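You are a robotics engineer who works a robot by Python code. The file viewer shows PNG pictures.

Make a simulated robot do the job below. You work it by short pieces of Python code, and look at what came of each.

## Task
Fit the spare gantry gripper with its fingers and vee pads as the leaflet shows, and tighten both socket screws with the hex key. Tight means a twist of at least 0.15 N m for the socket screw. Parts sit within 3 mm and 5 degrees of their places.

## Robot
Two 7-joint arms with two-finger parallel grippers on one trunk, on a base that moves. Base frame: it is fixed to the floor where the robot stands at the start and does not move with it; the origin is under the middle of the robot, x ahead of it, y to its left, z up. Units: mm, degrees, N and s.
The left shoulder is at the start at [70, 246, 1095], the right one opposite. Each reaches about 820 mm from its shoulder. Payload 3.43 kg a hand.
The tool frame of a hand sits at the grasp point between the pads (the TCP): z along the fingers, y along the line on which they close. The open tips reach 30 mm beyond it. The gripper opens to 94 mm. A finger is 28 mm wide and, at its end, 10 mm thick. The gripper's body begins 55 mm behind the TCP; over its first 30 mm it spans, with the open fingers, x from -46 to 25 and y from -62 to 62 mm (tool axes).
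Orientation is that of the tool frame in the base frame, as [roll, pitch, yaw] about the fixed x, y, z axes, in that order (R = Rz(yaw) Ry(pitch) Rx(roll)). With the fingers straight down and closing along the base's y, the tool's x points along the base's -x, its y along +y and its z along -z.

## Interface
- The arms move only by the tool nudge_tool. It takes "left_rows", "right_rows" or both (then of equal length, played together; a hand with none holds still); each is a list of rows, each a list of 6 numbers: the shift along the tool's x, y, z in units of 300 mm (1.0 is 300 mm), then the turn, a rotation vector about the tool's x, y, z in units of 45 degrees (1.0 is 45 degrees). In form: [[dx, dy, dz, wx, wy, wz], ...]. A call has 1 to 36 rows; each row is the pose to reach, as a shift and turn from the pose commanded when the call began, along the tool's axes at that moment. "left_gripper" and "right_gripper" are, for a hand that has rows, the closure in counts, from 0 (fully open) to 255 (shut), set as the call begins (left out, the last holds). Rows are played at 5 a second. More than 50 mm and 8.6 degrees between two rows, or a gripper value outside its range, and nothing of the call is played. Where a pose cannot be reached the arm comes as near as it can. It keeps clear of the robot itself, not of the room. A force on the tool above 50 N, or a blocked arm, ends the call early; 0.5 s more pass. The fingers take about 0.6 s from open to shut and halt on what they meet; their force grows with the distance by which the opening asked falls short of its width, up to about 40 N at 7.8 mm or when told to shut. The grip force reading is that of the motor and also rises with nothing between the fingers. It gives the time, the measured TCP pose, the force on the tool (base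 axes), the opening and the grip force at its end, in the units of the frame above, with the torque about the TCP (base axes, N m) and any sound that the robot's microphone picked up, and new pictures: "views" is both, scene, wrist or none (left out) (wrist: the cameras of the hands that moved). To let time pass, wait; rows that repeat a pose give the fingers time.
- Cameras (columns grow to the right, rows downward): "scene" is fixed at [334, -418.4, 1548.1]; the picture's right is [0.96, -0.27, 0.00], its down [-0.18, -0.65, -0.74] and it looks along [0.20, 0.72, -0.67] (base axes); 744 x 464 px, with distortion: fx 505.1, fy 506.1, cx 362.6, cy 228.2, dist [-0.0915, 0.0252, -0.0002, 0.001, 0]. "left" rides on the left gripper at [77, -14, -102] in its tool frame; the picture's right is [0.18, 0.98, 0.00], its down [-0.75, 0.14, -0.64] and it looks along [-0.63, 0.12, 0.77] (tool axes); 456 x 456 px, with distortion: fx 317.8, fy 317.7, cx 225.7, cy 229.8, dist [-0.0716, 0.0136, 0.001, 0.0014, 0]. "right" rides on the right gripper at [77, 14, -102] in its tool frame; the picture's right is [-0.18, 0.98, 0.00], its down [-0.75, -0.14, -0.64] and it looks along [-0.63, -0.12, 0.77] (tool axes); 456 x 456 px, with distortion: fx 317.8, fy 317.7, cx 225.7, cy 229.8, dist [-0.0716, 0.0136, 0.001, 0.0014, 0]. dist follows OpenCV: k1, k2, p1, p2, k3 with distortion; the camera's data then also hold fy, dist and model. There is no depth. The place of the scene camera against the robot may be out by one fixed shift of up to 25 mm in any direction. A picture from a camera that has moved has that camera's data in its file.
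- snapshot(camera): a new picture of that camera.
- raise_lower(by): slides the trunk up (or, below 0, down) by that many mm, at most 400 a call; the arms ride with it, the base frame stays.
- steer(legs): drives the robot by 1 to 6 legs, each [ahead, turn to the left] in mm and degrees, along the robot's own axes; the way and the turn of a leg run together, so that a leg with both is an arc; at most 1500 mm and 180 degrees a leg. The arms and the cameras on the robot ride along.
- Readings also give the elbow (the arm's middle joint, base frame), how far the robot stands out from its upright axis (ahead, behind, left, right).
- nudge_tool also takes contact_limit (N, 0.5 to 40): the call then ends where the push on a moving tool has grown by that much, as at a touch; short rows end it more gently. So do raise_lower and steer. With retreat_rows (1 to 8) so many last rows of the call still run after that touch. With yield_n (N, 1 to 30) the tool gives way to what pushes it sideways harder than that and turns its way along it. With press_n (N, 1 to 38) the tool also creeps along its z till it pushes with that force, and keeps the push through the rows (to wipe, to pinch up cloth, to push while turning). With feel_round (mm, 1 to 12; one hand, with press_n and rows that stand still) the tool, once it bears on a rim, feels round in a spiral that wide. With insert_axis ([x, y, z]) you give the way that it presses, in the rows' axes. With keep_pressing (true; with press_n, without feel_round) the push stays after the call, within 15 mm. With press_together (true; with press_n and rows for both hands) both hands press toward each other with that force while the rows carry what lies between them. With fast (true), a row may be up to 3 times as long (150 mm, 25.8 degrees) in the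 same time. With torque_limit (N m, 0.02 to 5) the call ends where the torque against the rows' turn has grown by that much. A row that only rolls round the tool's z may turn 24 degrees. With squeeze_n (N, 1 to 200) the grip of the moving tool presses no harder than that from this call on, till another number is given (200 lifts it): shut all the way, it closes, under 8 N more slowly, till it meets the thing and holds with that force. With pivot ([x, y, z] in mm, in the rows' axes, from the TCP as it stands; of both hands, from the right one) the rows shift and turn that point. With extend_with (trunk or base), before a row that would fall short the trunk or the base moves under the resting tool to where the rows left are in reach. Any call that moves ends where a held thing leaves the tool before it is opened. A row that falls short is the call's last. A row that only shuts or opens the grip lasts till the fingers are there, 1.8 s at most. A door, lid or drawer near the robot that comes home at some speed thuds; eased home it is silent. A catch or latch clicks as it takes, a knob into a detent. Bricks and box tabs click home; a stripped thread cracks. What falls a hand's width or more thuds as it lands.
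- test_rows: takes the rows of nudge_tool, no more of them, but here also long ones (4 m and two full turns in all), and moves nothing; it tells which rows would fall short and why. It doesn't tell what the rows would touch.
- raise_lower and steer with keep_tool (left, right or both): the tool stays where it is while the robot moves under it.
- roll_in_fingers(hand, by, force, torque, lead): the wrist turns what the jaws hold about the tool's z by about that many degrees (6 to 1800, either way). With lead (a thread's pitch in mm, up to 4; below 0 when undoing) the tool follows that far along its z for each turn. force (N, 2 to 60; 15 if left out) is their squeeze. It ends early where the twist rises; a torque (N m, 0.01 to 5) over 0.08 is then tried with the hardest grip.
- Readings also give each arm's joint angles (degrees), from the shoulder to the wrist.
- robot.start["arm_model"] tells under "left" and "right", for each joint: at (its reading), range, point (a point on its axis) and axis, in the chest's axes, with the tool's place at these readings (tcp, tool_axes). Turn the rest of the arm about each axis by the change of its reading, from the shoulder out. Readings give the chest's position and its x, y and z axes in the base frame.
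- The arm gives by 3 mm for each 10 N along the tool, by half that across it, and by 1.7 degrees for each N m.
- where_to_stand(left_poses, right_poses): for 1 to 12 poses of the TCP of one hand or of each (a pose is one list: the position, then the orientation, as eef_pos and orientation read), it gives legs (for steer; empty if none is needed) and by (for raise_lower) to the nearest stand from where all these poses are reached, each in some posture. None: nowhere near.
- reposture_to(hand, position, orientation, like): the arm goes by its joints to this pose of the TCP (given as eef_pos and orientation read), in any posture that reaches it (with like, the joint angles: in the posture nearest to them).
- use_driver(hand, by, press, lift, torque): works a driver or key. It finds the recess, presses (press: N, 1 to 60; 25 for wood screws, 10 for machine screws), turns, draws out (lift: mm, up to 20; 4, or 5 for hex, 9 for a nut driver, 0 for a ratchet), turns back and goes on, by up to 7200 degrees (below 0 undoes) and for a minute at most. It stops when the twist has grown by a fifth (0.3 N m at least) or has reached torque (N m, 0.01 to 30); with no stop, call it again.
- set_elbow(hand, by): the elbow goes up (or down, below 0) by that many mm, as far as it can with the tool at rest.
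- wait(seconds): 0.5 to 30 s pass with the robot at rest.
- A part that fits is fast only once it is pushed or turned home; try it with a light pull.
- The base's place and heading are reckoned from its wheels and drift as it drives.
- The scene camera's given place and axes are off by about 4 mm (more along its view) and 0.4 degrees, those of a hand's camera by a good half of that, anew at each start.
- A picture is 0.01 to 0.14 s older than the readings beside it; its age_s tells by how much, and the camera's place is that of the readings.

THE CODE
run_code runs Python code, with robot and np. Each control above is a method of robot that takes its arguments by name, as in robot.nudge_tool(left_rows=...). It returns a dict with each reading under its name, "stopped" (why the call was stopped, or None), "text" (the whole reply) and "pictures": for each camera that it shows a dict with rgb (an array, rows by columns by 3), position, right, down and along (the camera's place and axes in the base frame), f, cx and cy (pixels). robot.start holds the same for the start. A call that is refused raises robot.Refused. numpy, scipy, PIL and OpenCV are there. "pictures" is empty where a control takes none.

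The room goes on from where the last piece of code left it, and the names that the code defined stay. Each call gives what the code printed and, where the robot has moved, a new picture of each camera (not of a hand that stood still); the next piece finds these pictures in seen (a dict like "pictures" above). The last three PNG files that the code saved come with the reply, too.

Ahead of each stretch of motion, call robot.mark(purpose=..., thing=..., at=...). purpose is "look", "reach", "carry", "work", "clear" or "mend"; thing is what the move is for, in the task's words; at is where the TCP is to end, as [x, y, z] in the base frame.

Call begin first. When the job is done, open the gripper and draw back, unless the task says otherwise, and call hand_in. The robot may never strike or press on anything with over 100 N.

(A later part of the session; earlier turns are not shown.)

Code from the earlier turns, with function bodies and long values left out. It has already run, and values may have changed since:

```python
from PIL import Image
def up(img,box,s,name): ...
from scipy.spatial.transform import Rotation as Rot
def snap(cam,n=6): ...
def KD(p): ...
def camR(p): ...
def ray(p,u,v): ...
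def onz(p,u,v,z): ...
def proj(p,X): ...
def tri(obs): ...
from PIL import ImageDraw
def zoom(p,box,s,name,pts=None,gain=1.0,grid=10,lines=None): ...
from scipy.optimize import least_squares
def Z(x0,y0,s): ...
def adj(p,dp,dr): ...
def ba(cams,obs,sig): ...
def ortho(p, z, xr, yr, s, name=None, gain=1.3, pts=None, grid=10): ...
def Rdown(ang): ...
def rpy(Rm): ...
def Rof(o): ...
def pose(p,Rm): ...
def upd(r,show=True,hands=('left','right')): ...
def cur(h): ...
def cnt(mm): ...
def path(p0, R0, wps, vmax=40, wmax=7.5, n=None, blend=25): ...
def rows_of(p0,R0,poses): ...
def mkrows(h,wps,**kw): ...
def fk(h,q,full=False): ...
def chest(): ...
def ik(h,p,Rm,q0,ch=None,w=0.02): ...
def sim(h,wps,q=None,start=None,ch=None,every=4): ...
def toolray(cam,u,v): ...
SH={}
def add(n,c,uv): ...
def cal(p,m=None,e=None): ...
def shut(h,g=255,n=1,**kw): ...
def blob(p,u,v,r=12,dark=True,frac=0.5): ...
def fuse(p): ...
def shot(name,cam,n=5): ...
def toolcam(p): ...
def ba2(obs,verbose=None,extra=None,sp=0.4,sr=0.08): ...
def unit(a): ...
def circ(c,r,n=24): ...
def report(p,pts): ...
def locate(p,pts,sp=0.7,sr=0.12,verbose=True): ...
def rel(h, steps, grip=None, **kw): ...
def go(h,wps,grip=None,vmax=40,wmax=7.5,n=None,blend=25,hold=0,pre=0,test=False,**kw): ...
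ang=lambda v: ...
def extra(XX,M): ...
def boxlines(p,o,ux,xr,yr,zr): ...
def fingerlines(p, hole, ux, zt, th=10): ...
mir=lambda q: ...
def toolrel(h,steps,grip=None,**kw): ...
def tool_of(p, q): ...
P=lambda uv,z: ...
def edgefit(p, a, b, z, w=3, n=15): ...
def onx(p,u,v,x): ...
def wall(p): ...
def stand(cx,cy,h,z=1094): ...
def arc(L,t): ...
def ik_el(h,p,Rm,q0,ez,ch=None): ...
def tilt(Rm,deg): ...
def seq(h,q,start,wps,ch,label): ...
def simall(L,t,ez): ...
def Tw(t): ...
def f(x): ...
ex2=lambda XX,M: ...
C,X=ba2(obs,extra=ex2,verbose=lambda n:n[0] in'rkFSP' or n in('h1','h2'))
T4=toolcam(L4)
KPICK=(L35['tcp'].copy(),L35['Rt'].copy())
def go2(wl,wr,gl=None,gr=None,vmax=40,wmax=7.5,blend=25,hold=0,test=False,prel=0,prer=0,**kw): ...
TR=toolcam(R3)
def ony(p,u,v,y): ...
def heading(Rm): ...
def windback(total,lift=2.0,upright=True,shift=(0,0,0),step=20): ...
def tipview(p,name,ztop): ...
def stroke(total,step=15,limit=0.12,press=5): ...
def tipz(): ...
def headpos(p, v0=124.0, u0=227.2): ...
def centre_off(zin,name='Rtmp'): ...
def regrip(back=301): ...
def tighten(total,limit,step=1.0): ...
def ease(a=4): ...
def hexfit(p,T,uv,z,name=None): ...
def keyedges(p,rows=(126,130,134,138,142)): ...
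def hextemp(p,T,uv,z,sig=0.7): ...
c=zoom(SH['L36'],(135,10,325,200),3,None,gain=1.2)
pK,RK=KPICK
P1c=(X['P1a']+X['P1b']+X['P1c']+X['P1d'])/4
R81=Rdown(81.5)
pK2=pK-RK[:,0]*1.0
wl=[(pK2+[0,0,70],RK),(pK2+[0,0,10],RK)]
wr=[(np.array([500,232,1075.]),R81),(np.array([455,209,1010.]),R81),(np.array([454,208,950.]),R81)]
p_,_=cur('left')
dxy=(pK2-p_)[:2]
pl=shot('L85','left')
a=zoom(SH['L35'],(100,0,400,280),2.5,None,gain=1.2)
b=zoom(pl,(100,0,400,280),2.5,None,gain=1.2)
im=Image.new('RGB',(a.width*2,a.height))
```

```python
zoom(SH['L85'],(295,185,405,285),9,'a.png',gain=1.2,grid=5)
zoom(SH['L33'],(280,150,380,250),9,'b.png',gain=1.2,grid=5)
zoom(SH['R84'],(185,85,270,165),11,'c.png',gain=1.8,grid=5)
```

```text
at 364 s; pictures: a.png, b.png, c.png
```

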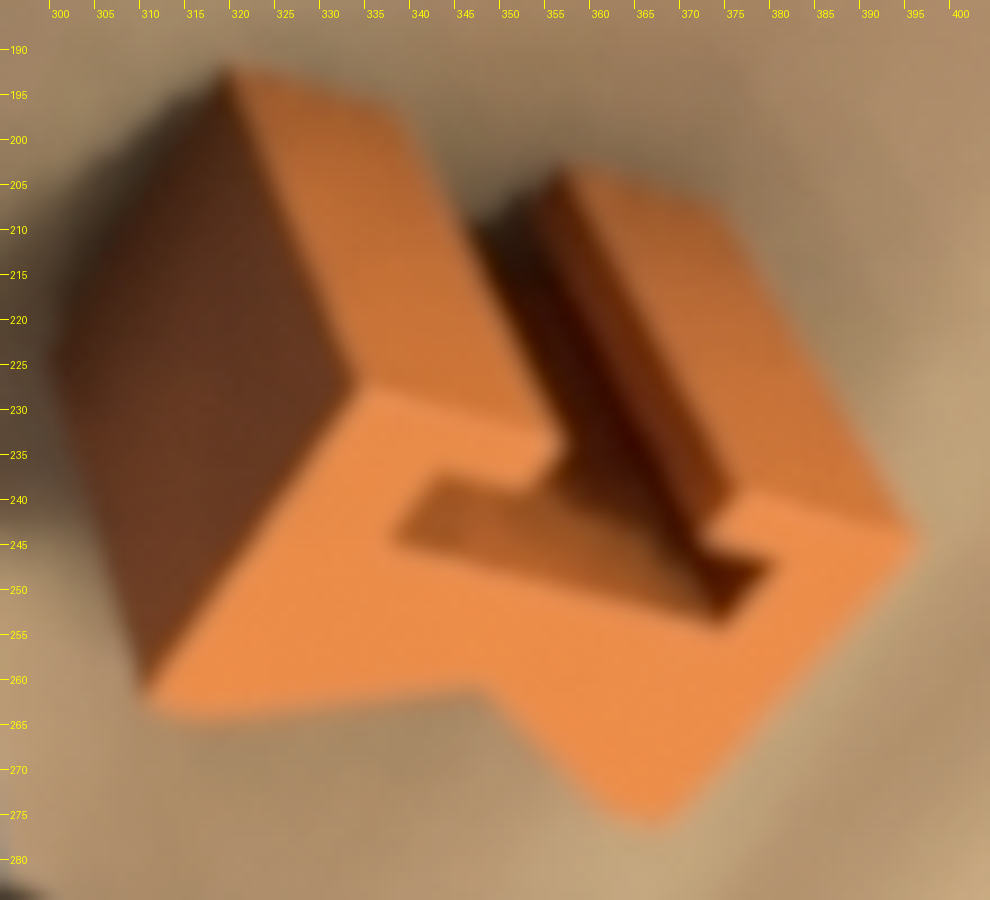

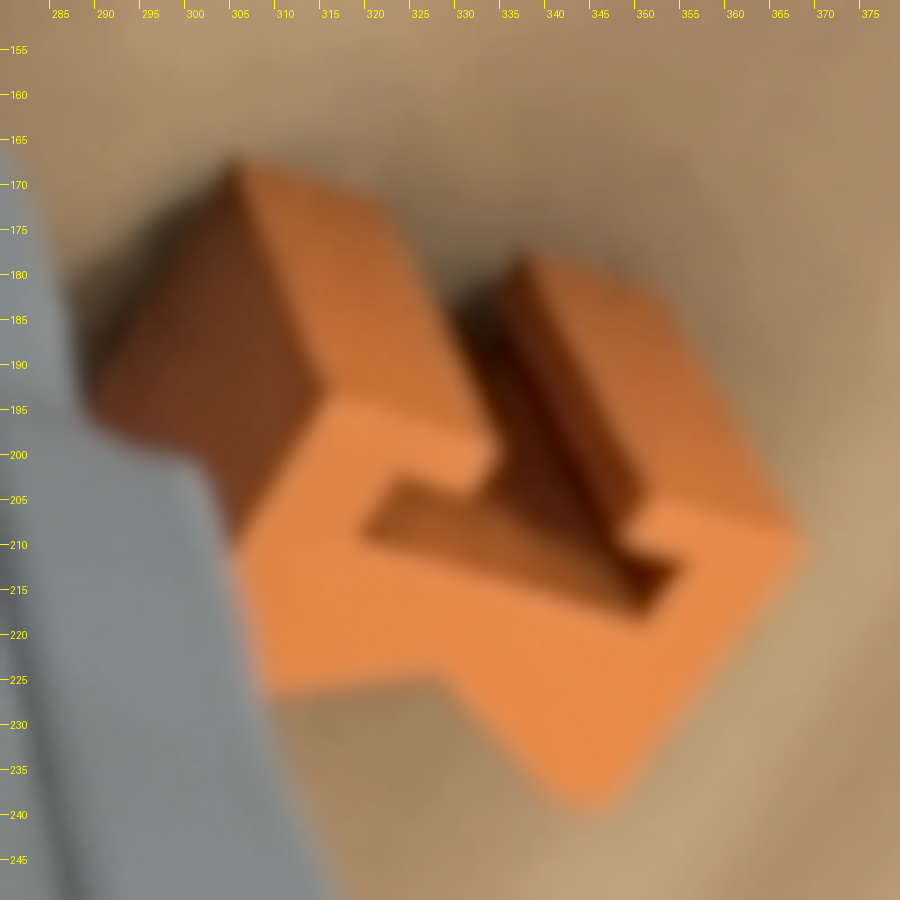

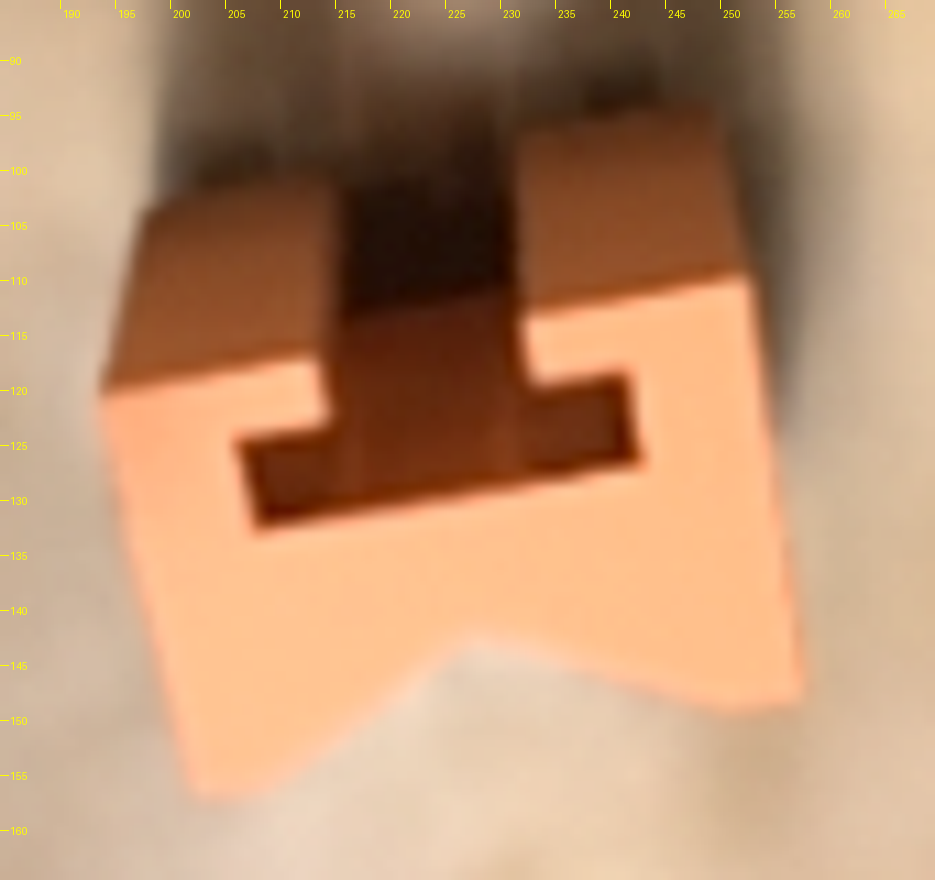

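```python
def padpts(g):
    W,D,wn,tl,wh,th,va,H=g
    P={'A':(0,W/2,0),'B':(0,-W/2,0),'lL':(0,wn/2,0),'lR':(0,-wn/2,0),'iL':(-tl,wn/2,0),'iR':(-tl,-wn/2,0),'LB':(-tl,wh/2,0),'RB':(-tl,-wh/2,0),'LF':(-tl-th,wh/2,0),'RF':(-tl-th,-wh/2,0),'V':(-va,0,0),'FL':(-D,W/2,0),'FR':(-D,-W/2,0)}
    for k in list(P): P[k+'_b']=(P[k][0],P[k][1],-H)
    return {k:np.array(v,float) for k,v in P.items()}
def zz(x0,y0,s,d): return {k:(x0+u/s-0.5,y0+v/s-0.5) for k,(u,v) in d.items()}
PO={'L85':zz(295,185,9,dict(A=(357,385),lL=(568,435),lR=(743,488),B=(925,540),iL=(530,488),iR=(700,540),LB=(438,472),LF=(390,543),RB=(780,563),RF=(722,630),V=(482,688),FL=(143,705),A_b=(228,65),lL_b=(395,108),lR_b=(565,160),B_b=(718,203),FL_b=(50,365))),
'L33':zz(280,150,9,dict(A=(327,393),lL=(502,442),lR=(652,495),B=(812,540),iL=(472,497),iR=(618,540),LB=(400,473),LF=(357,540),RB=(688,565),RF=(643,627),V=(442,675),A_b=(237,155),B_b=(662,290),lL_b=(382,200),lR_b=(525,247))),
'R84':zz(185,85,11,dict(A=(100,397),lL=(317,355),lR=(523,317),B=(750,275),iL=(330,425),iR=(533,388),LB=(233,438),LF=(255,533),RB=(630,368),RF=(645,465),V=(480,630),FL=(193,797),FR=(805,700),A_b=(143,210),B_b=(715,100),lL_b=(340,172),lR_b=(515,130)))}
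Rz=lambda a:Rot.from_euler('z',a,degrees=True).as_matrix()
def res(x,v=False):
    P=padpts(x[:8]); zt=x[8]; r=[(zt-879.7)/0.7]
    for c,i in (('L85',9),('L33',9),('R84',12)):
        o=np.array([x[i],x[i+1],zt]); Rm=Rz(x[i+2]); ks=list(PO[c])
        d=proj(cal(SH[c]),[o+Rm@P[k] for k in ks])-np.array([PO[c][k] for k in ks]); r+=list(d.ravel()/0.4)
        if v: print(c,{k:tuple(e.round(1).tolist()) for k,e in zip(ks,d)})
    return np.array(r)
s_=least_squares(res,[34,24,11,4,21,5,17,30,879.7,557,565,-90,456,224,81.5]); print(s_.x.round(2)); res(s_.x,True); PG=s_.x[:8].copy(); PADFIT=s_.x.copy()
```

```text
[ 34.01  23.51  10.81   3.7   20.86   5.28  16.72  29.67 877.94 556.69 566.84 -89.07 457.65 222.67  81.47]
L85 {'A': (0.4, 0.8), 'lL': (-0.9, 1.1), 'lR': (-0.6, 0.4), 'B': (-0.5, 0.1), 'iL': (-1.1, 0.9), 'iR': (-0.4, 0.2), 'LB': (-0.2, 0.3), 'LF': (-0.7, 0.4), 'RB': (-0.4, -0.1), 'RF': (-0.4, 0.1), 'V': (-0.5, -0.1), 'FL': (0.0, 0.1), 'A_b': (-0.3, -0.2), 'lL_b': (0.6, 0.7), 'lR_b': (-0.8, 0.0), 'B_b': (0.4, 0.6), 'FL_b': (-0.3, -0.2)}
L33 {'A': (1.0, 0.1), 'lL': (0.4, 0.3), 'lR': (0.6, -0.5), 'B': (0.3, -0.1), 'iL': (0.2, -0.6), 'iR': (0.8, -0.4), 'LB': (0.2, -0.3), 'LF': (0.3, -0.4), 'RB': (0.6, -0.9), 'RF': (0.5, -0.8), 'V': (0.2, -0.6), 'A_b': (0.1, -0.6), 'B_b': (0.7, -0.3), 'lL_b': (0.8, -0.3), 'lR_b': (0.1, -0.6)}
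R84 {'A': (-0.3, -0.2), 'lL': (-0.1, -0.0), 'lR': (-0.0, 0.0), 'B': (-0.1, 0.2), 'iL': (0.0, -0.2), 'iR': (0.2, -0.1), 'LB': (0.2, 0.2), 'LF': (0.2, 0.1), 'RB': (0.1, 0.1), 'RF': (0.1, 0.1), 'V': (-0.3, 0.4), 'FL': (0.5, 0.1), 'FR': (-0.0, -0.3), 'A_b': (-0.3, -0.4), 'B_b': (0.2, -0.2), 'lL_b': (-0.6, -0.3), 'lR_b': (0.2, 0.4)}
at 364 s; pictures: none, as the robot has not moved
```

```python
RN=np.array([564.5,227,988.]); RF=np.array([553.3,308.5,988.])
items=[]
for k,p in SH.items():
    if p['cam']=='scene': continue
    if k[0]=='L' and k[1:].isdigit() and int(k[1:])<20: continue
    try: q=cal(p)
    except Exception as e: continue
    for nm,W in (('N',RN),('F',RF)):
        dvec=W-np.array(q['position']); dist=dvec@np.array(q['along'])
        if dist<30 or np.linalg.norm(dvec)>240: continue
        u,v=proj(q,[W])[0]
        if 10<u<446 and 5<v<270: items.append((k,nm,u,v,dist))
print([(k,nm,int(u),int(v),int(d)) for k,nm,u,v,d in items])
sel=items[-24:]
im=Image.new('RGB',(6*300,4*300))
for i,(k,nm,u,v,d) in enumerate(sel):
    t=zoom(SH[k],(int(u)-37,int(v)-37,int(u)+38,int(v)+38),4,None,gain=1.3 if k[0]=='R' else 0.9,grid=0); ImageDraw.Draw(t).text((5,5),k+nm,fill=(255,0,0)); im.paste(t,(i%6*300,i//6*300))
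im.save('a.png')
```

```text
[('L20', 'N', 88, 224, 110), ('L21', 'N', 89, 230, 109), ('L22', 'N', 104, 158, 143), ('L23', 'N', 228, 178, 134), ('L24', 'N', 229, 178, 134), ('L27', 'F', 120, 197, 150), ('L28', 'F', 113, 225, 133), ('L29', 'F', 97, 254, 119), ('L30', 'F', 258, 117, 84), ('L31', 'F', 247, 56, 138), ('L32', 'F', 251, 60, 138), ('L36', 'F', 304, 30, 192), ('R2', 'F', 18, 116, 169), ('L37', 'F', 306, 30, 192), ('R5', 'F', 181, 188, 214), ('R6', 'F', 174, 193, 208), ('R7', 'F', 211, 53, 149), ('R8', 'F', 145, 111, 170), ('R9', 'F', 140, 118, 164), ('R10', 'F', 215, 59, 145), ('R11', 'F', 217, 61, 143), ('R12', 'F', 144, 114, 165), ('R13', 'F', 145, 113, 164), ('R14', 'F', 142, 114, 159), ('R15', 'F', 198, 62, 143), ('Rtmp', 'N', 299, 86, 156), ('R16', 'F', 190, 66, 143), ('R17', 'F', 166, 79, 147), ('R18', 'N', 407, 229, 205), ('R18', 'F', 301, 185, 184), ('R19', 'N', 295, 155, 211), ('R20', 'N', 312, 137, 177), ('R21', 'N', 317, 143, 172), ('R22', 'N', 193, 60, 146), ('R23', 'N', 193, 60, 146), ('R24', 'N', 192, 62, 142), ('R80', 'N', 245, 223, 202), ('L82', 'F', 303, 28, 193), ('L83', 'F', 305, 29, 194)]
at 364 s; pictures: a.png
```

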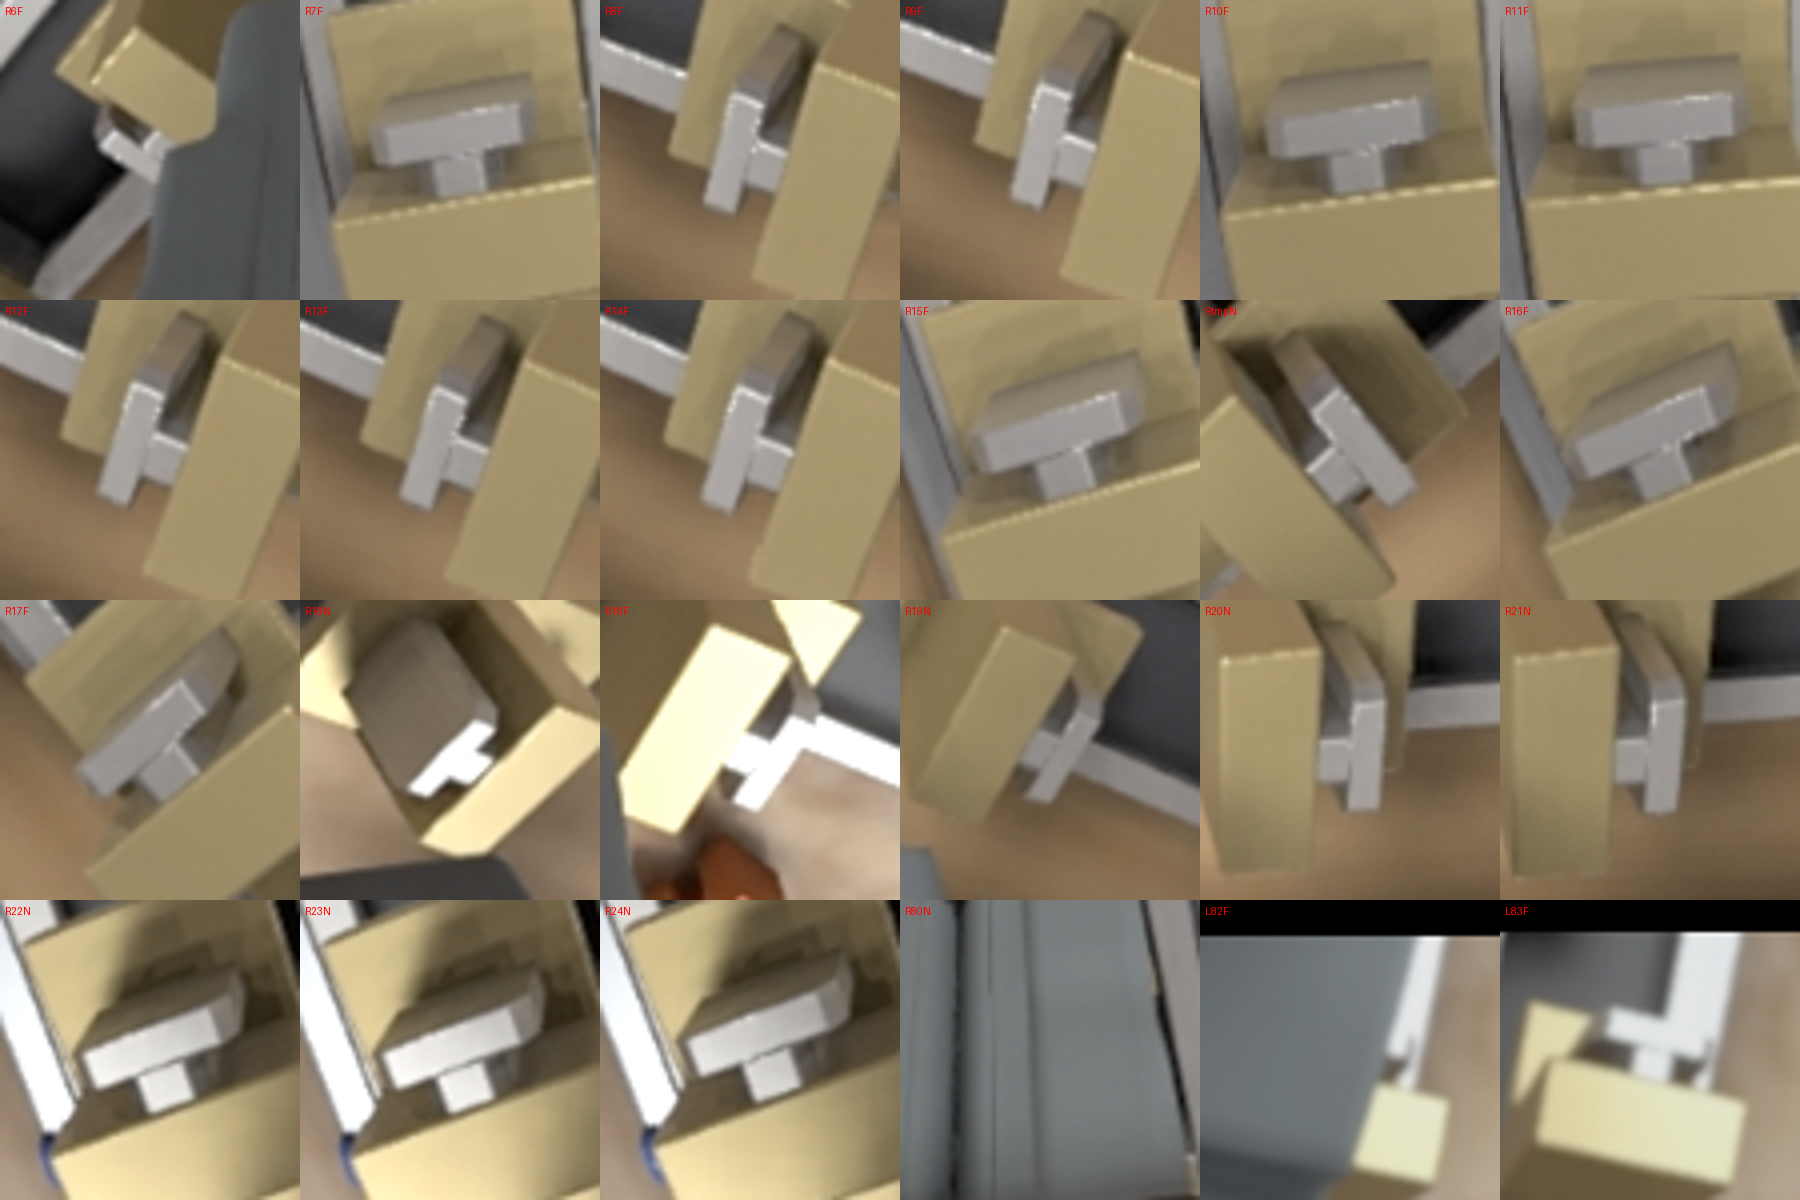

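```python
zoom(SH['R11'],(170,15,265,115),10,'a.png',gain=1.6,grid=5)
zoom(SH['R14'],(105,65,200,165),10,'b.png',gain=1.6,grid=5)
zoom(SH['R21'],(265,95,360,195),10,'c.png',gain=1.6,grid=5)
```

```text
at 364 s; pictures: a.png, b.png, c.png
```

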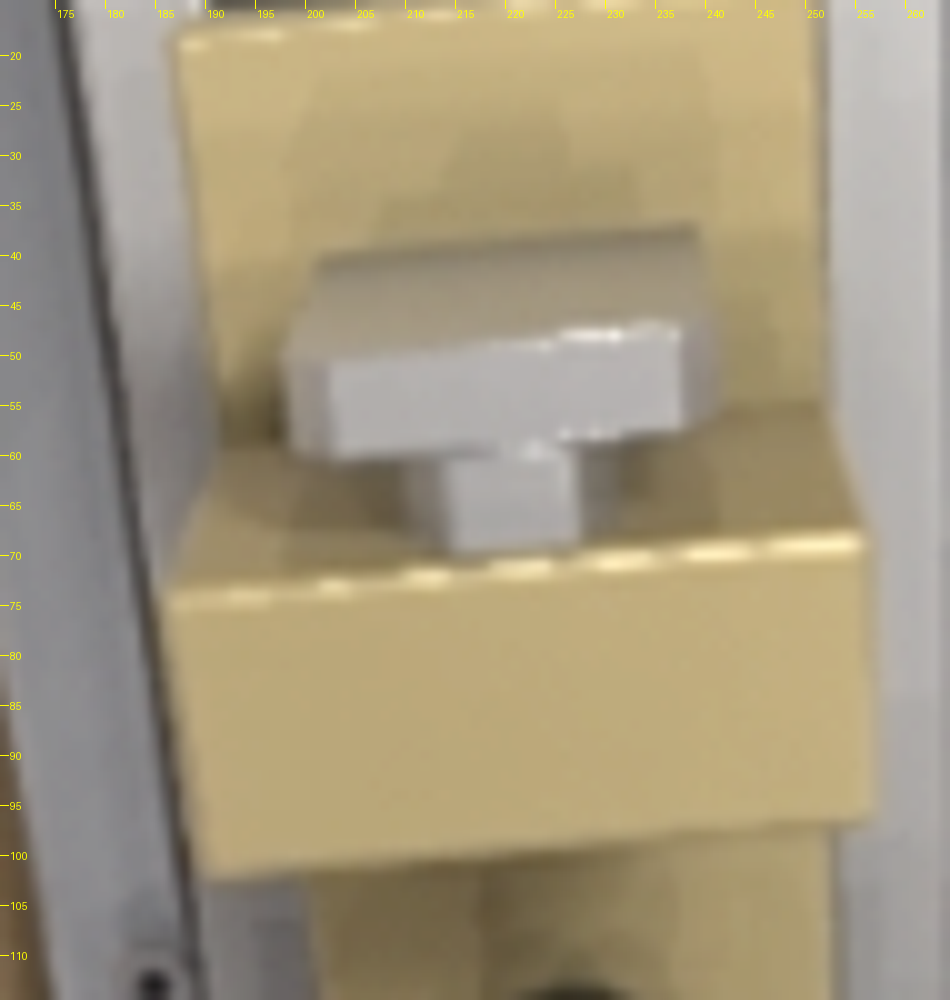

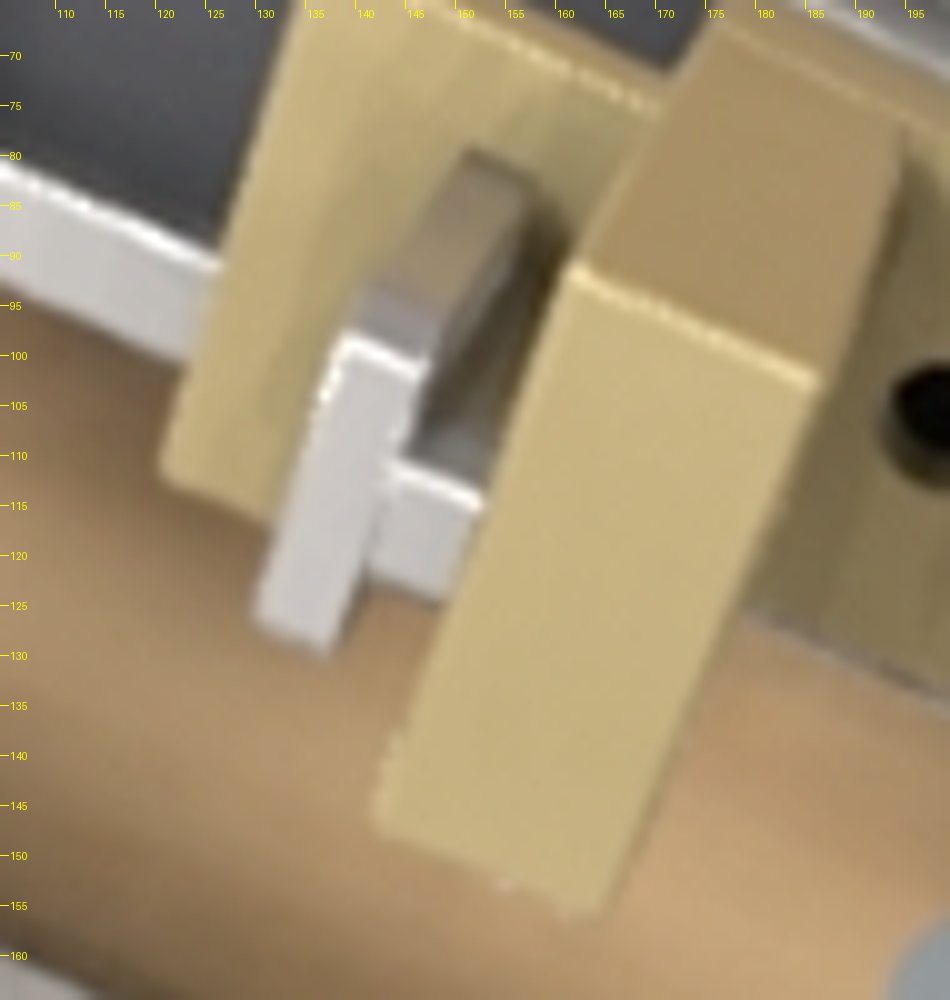

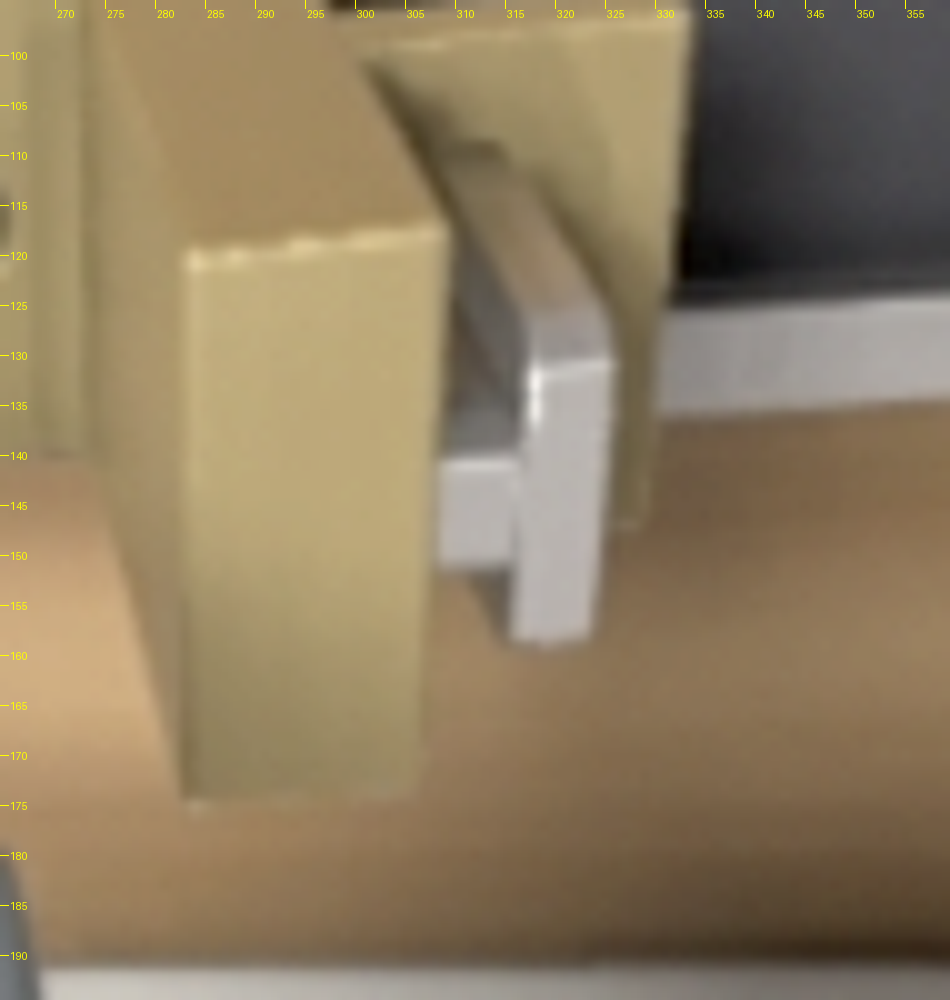

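```python
def finpts(g):
    w,t,dz,n,h,wt,wn,zl,L,wf=g; P={}
    for s,sg in (('L',1),('R',-1)):
        P['Ui'+s]=(0,sg*w/2,0);P['Uo'+s]=(t,sg*w/2,0);P['Hi'+s]=(-n-h,sg*wt/2,-dz);P['Ho'+s]=(-n,sg*wt/2,-dz)
        P['N'+s]=(-n,sg*wn/2,-dz);P['N0'+s]=(0,sg*wn/2,-dz);P['Lg'+s]=(-L,sg*w/2,-zl);P['Hb'+s]=(-n-h,sg*wf/2,-zl)
    return {k:np.array(v,float) for k,v in P.items()}
FO={'R11':zz(170,15,10,dict(UiR=(165,598),UiL=(868,540),UoR=(207,878),UoL=(878,820),HiR=(328,362),HiL=(683,328),HoR=(335,463),HoL=(686,428),NR=(443,458),NL=(577,447),N0R=(450,552),N0L=(583,543),LgR=(178,42),HbR=(318,258),HbL=(700,227))),
'R14':zz(105,65,10,dict(UiL=(568,268),UoL=(822,382),UiR=(368,828),UoR=(600,925),HiL=(340,335),HoL=(422,370),HiR=(250,620),HoR=(333,657),NL=(397,463),NR=(370,572),LgR=(158,475),HbL=(468,145))),
'R21':zz(265,95,10,dict(UiR=(450,230),UoR=(183,258),UiL=(418,790),UoL=(182,805),HoR=(527,372),HiR=(617,362),HoL=(510,643),HiL=(592,640),NR=(522,460),NL=(515,568),LgR=(693,20),LgL=(640,527)))}
def res(x,v=False):
    P=finpts(x[:10]); r=[]
    for j,c in enumerate(FO):
        o=x[10+4*j:13+4*j]; Rm=Rz(x[13+4*j]); ks=list(FO[c]); r.append((o[2]-990)/1.0)
        d=proj(cal(SH[c]),[o+Rm@P[k] for k in ks])-np.array([FO[c][k] for k in ks]); r+=list(d.ravel()/0.4)
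        if v: print(c,o.round(1),round(x[13+4*j],2),{k:tuple(e.round(1).tolist()) for k,e in zip(ks,d)})
    return np.array(r)
s_=least_squares(res,[32,13,2,4.5,4,16,6,31,20,20, 552.6,313,990,97.7, 552.6,313,990,97.7, 565,222,990,-82.3]); print(s_.x[:10].round(2)); res(s_.x,True); FG=s_.x[:10].copy()
```

```text
[32.68 13.41  0.94  4.66  4.46 16.2   6.22 29.84 19.89 20.04]
R11 [551.2 312.2 989.3] 97.96 {'UiR': (0.6, -0.6), 'UiL': (0.1, -0.7), 'UoR': (0.4, -0.1), 'UoL': (-0.3, 0.4), 'HiR': (-0.5, -0.2), 'HiL': (-0.3, 0.1), 'HoR': (-0.1, 0.2), 'HoL': (-0.0, 0.7), 'NR': (-0.1, -0.3), 'NL': (0.0, -0.3), 'N0R': (0.2, 1.0), 'N0L': (0.1, 0.7), 'LgR': (-0.6, -0.4), 'HbR': (0.3, -0.0), 'HbL': (0.1, -0.3)}
R14 [553.2 313.4 989.8] 98.16 {'UiL': (-0.1, -0.2), 'UoL': (0.2, 0.4), 'UiR': (0.1, -0.0), 'UoR': (0.3, 0.0), 'HiL': (0.1, -0.1), 'HoL': (0.5, 0.3), 'HiR': (0.1, -0.1), 'HoR': (0.0, -0.3), 'NL': (-0.0, -0.0), 'NR': (-0.9, -0.2), 'LgR': (0.0, 0.4), 'HbL': (-0.3, -0.2)}
R21 [565.6 221.2 991. ] -81.26 {'UiR': (0.2, 0.3), 'UoR': (0.6, -0.1), 'UiL': (0.2, -0.1), 'UoL': (0.3, 0.4), 'HoR': (0.1, -0.2), 'HiR': (-0.4, 0.1), 'HoL': (-0.2, 0.3), 'HiL': (-0.4, -0.1), 'NR': (-0.0, -0.2), 'NL': (-0.1, -0.4), 'LgR': (-0.4, -0.3), 'LgL': (-0.1, 0.3)}
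at 364 s; pictures: none, as the robot has not moved
```

```python
print({k:X[k].round(1) for k in X if k.startswith('r')})
e2=Rz(PADFIT[11])[:,0]; e1=Rz(PADFIT[14])[:,0]
G2=np.r_[PADFIT[9:11],888.8]-16*e2; G1=np.r_[PADFIT[12:14],888.8]-16*e1
R2=Rdown(PADFIT[11]); R1=Rdown(PADFIT[14]); print(G1,G2)
pl_,Rl_=cur('left')
q=sim('left',[(pl_+[0,0,45],Rl_),(G2+[0,0,45],R2),(G2,R2),(G2+[0,0,60],R2),(np.array([560,480,1040.]),Rdown(-85)),(np.array([563,237,1040.]),Rdown(-81.3)),(np.array([563,237,1000.]),Rdown(-81.3))],every=1)
print(wall(np.array([260,510,1190.]))-75)
```

```text
{'r1': array([613.2, 495.8, 862.6]), 'r2': array([681.9, 506.2, 862.6]), 'r3': array([678.2, 535.3, 862.6]), 'r4': array([608.9, 525.8, 862.7]), 'r5': array([669.5, 595.7, 862.6]), 'rs1': array([626.1, 559.9, 868.1]), 'rf': array([670.4, 596.7, 849.7]), 'r6': array([668. , 606.3, 862.6])}
[455.27918566 206.84549112 888.8       ] [556.42974783 582.83349756 888.8       ]
0 [624. 572. 906.] [ 114.   20.   36.   55.  112.   85. -119.] 0.0 elbow [ 311.  485. 1182.]
1 [613. 574. 929.] [ 118.   22.   35.   58.  112.   86. -120.] 0.0 elbow [ 298.  490. 1198.]
2 [578. 579. 933.] [ 124.   28.   34.   70.  110.   83. -120.] 0.0 elbow [ 264.  507. 1217.]
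3 [557. 583. 916.] [ 125.   32.   33.   76.  108.   80. -119.] 0.0 elbow [ 247.  517. 1217.]
4 [556. 583. 904.] [ 124.   32.   33.   76.  108.   78. -119.] 0.0 elbow [ 249.  519. 1212.]
5 [556. 581. 938.] [ 128.   32.   32.   76.  108.   82. -121.] 0.0 elbow [ 243.  514. 1227.]
6 [557. 561. 968.] [ 132.   31.   33.   78.  109.   85. -119.] 0.0 elbow [ 237.  507. 1243.]
7 [558. 532. 994.] [ 136.   29.   34.   81.  109.   87. -115.] 0.0 elbow [ 233.  497. 1259.]
8 [ 559.  503. 1020.] [ 139.   28.   36.   83.  110.   90. -112.] 0.0 elbow [ 230.  486. 1274.]
9 [ 560.  471. 1038.] [ 141.   26.   37.   85.  111.   91. -108.] 0.0 elbow [ 229.  475. 1285.]
10 [ 561.  432. 1040.] [ 142.   24.   40.   89.  112.   90. -102.] 0.0 elbow [ 232.  465. 1292.]
11 [ 561.  393. 1040.] [143.  21.  42.  92. 114.  89. -96.] 0.0 elbow [ 238.  453. 1298.]
12 [ 562.  355. 1040.] [143.  18.  45.  93. 116.  87. -90.] 0.0 elbow [ 245.  440. 1303.]
13 [ 562.  316. 1040.] [143.  15.  48.  94. 117.  86. -85.] 0.0 elbow [ 254.  425. 1308.]
14 [ 563.  277. 1040.] [143.  11.  51.  94. 119.  85. -80.] 0.0 elbow [ 264.  408. 1311.]
15 [ 563.  244. 1034.] [143.   8.  53.  94. 120.  84. -75.] 0.0 elbow [ 275.  393. 1311.]
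16 [ 563.  237. 1014.] [141.   7.  53.  95. 120.  81. -72.] 0.0 elbow [ 283.  392. 1306.]
17 [ 563.  237. 1000.] [140.   7.  53.  96. 120.  79. -71.] 0.0 elbow [ 287.  393. 1302.]
44.988114104595866
at 364 s; pictures: none, as the robot has not moved
```

```python
robot.mark(purpose="reach",thing="vee pads (left hand leaves the hex key on its rest)",at=[float(v) for v in G1.round(0)])
wl=[(pl_+[0,0,42],Rl_),(G2+[0,0,44],R2),(G2+[0,0,32],R2)]
wr=[(G1+[0,0,25],R1),(G1,R1)]
r=go2(wl,wr,gl=cnt(48),prel=3,vmax=28,blend=15,hold=1)
pl=shot('L86','left'); pr=shot('R86','right')
zoom(pl,(160,90,300,220),6,'a.png',gain=1.2); zoom(pr,(160,110,300,240),6,'b.png',gain=1.8)
```

```text
t 366.5 stopped: None
  left [557.4, 582.7, 921.5] [179.9, 0.1, -89.0] F [0.0, 1.1, 0.4] T [-0.02, 0.02, 0.01] open 47.7 grip 0.0
   q [125.4, 32.1, 33.4, 75.5, 107.3, 80.9, -119.6] elbow [242.9, 516.6, 1218.7]
  right [454.1, 206.3, 889.1] [-179.8, 0.1, 81.6] F [0.2, -0.1, -0.9] T [0.0, 0.01, 0.04] open 54.3 grip 0.0
   q [110.6, 17.3, 72.2, 119.0, 78.3, 84.3, 18.1] elbow [608.7, -72.8, 1180.6]
  out [652.0, 272.0, 463.0, 372.0] chest [166.6, 40.8, 1090.4] {}
at 366 s; pictures: scene, right, left, a.png, b.png
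```

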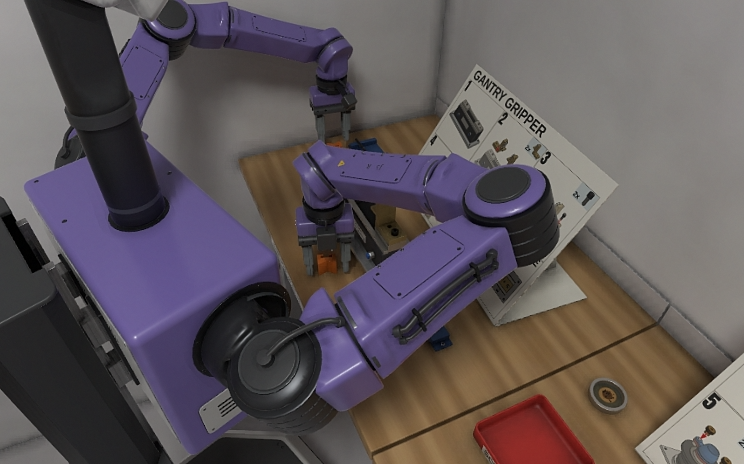

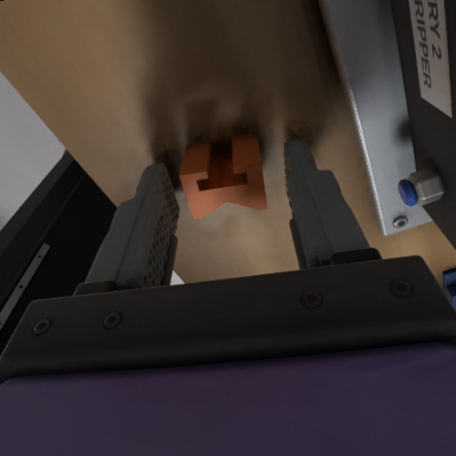

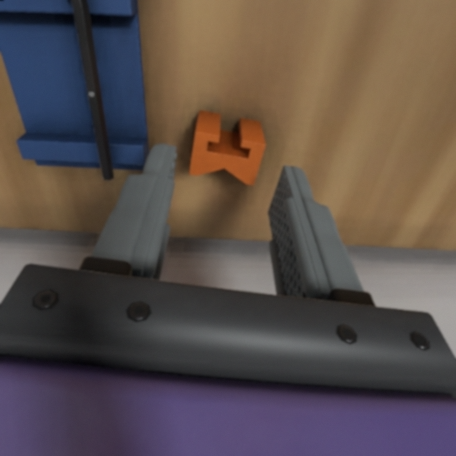

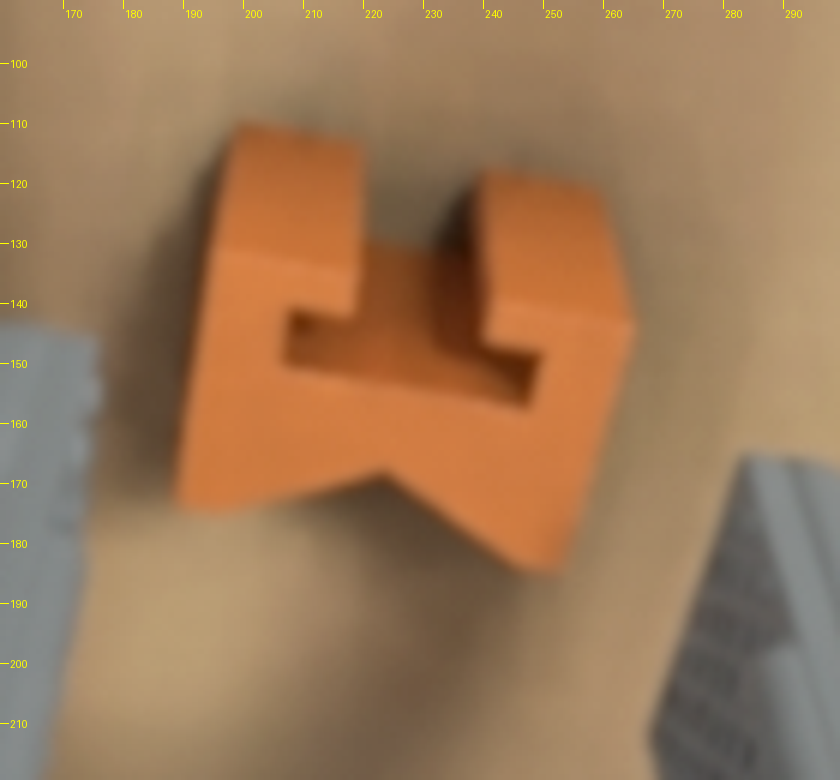

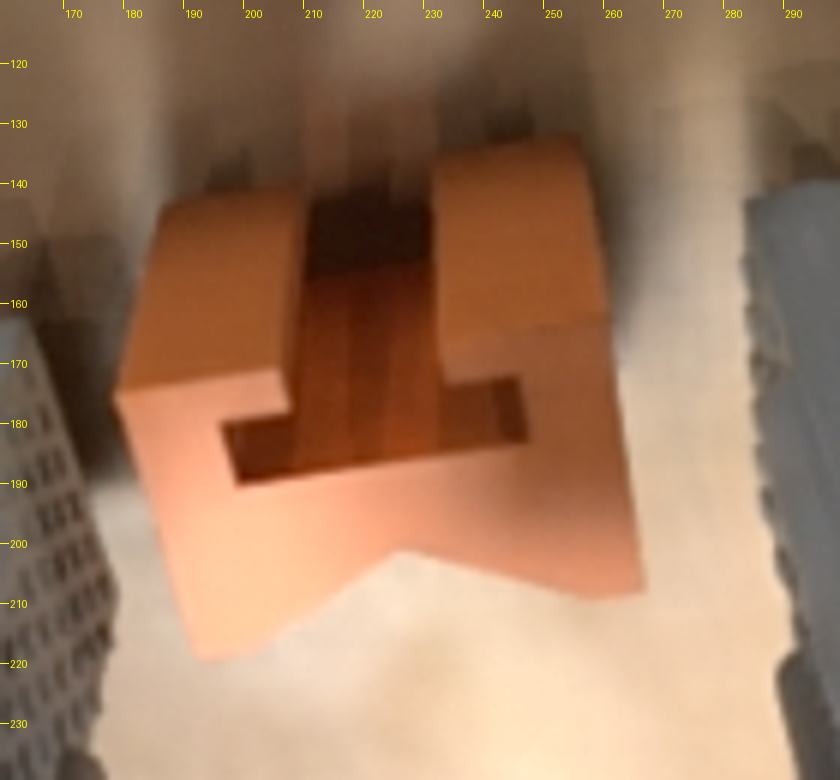

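```python
PM=padpts(PG); FM=finpts(FG)
FLIP=np.diag([1.,-1,-1])   # part axes (z up) in tool axes (z down)
def fit_tool(cam,M,O,x0,tilt_sig=0.3,prior=None,v=True):
    ks=list(O); U=np.array([O[k] for k in ks]); Q=np.array([M[k] for k in ks])
    def pts(x): return x[:3]+(Rot.from_rotvec(np.radians(x[3:])).as_matrix()@FLIP@Q.T).T
    def f(x):
        r=[((proj(cam,pts(x))-U)/0.4).ravel(),x[3:5]/tilt_sig]
        if prior is not None: r.append([(x[2]-prior[0])/prior[1]])
        return np.concatenate(r)
    s=least_squares(f,np.r_[x0,0,0,0]); sd=np.sqrt(np.diag(np.linalg.inv(s.jac.T@s.jac)))
    if v: print(s.x.round(2),'sd',sd.round(2),'rms',np.sqrt(np.mean((proj(cam,pts(s.x))-U)**2)).round(2))
    return s.x
oL=zz(160,90,6,dict(A=(213,247),lL=(360,272),lR=(490,298),B=(638,322),iL=(353,318),iR=(482,343),LB=(290,308),LF=(280,365),RB=(545,353),RF=(530,410),V=(384,471),FL=(173,508),FR=(562,575),A_b=(238,120),lL_b=(365,143),lR_b=(482,166),B_b=(603,188)))
oR=zz(160,110,6,dict(A=(115,395),lL=(280,368),lR=(440,343),B=(610,315),iL=(291,412),iR=(447,385),LB=(220,422),LF=(237,487),RB=(520,374),RF=(529,442),V=(402,549),FL=(198,663),FR=(648,592),A_b=(163,205),lL_b=(305,183),lR_b=(435,155),B_b=(580,132)))
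xL=fit_tool(T4,PM,oL,[16,0,42]); xR=fit_tool(TR,PM,oR,[16,0,10])
print(SH['L86']['tcp'],SH['R86']['tcp'])
```

```text
[17.19 -0.37 42.76 -0.07 -0.29  0.38] sd [0.23 0.08 0.49 0.19 0.2  0.23] rms 0.27
[16.86 -0.06 10.39 -0.39  0.1  -0.12] sd [0.2  0.07 0.34 0.17 0.19 0.21] rms 0.33
[557.20841146 582.26250005 921.18464518] [454.90483264 206.03238819 888.68419132]
at 366 s; pictures: none, as the robot has not moved
```

```python
robot.mark(purpose="reach",thing="vee pads, grip",at=[float(v) for v in G2.round(0)])
rowsL=[[0.6/300,-0.3/300,z/300,0,0,0.3/45] for z in (6,17,27,32,32.5)]
r=upd(robot.nudge_tool(left_rows=rowsL,right_rows=[[0]*6]*5,right_gripper=255,squeeze_n=200))
shut('left',255,squeeze_n=200)
pl=shot('L87','left'); pr=shot('R87','right')
zoom(pl,(160,110,300,240),6,'a.png',gain=1.2); zoom(pr,(160,110,300,240),6,'b.png',gain=1.8)
```

```text
t 367.7 stopped: None
  left [557.4, 581.0, 888.8] [179.8, 0.1, -89.0] F [-0.4, 0.2, 0.4] T [-0.01, -0.02, 0.02] open 47.7 grip 0.2
   q [121.7, 32.4, 33.9, 75.6, 106.9, 76.9, -117.3] elbow [252.2, 522.8, 1201.0]
  right [454.3, 206.6, 889.0] [-179.8, 0.2, 81.6] F [0.4, -0.2, 1.2] T [0.02, 0.02, 0.0] open 33.3 grip 39.7
   q [110.6, 17.3, 72.2, 118.9, 78.3, 84.3, 18.0] elbow [609.1, -71.8, 1183.9]
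  out [651.0, 272.0, 464.0, 371.0] chest [166.7, 40.8, 1090.4] {}
t 368.6 stopped: None
  left [557.3, 580.6, 888.9] [179.9, 0.1, -89.2] F [0.2, -0.7, -0.5] T [0.03, -0.02, -0.02] open 33.2 grip 40.5
   q [121.7, 32.5, 34.0, 75.8, 106.8, 76.9, -117.5] elbow [251.4, 524.2, 1200.1]
  out [651.0, 272.0, 464.0, 371.0] chest [166.6, 40.7, 1090.4] {}
at 369 s; pictures: scene, right, left, a.png, b.png
```

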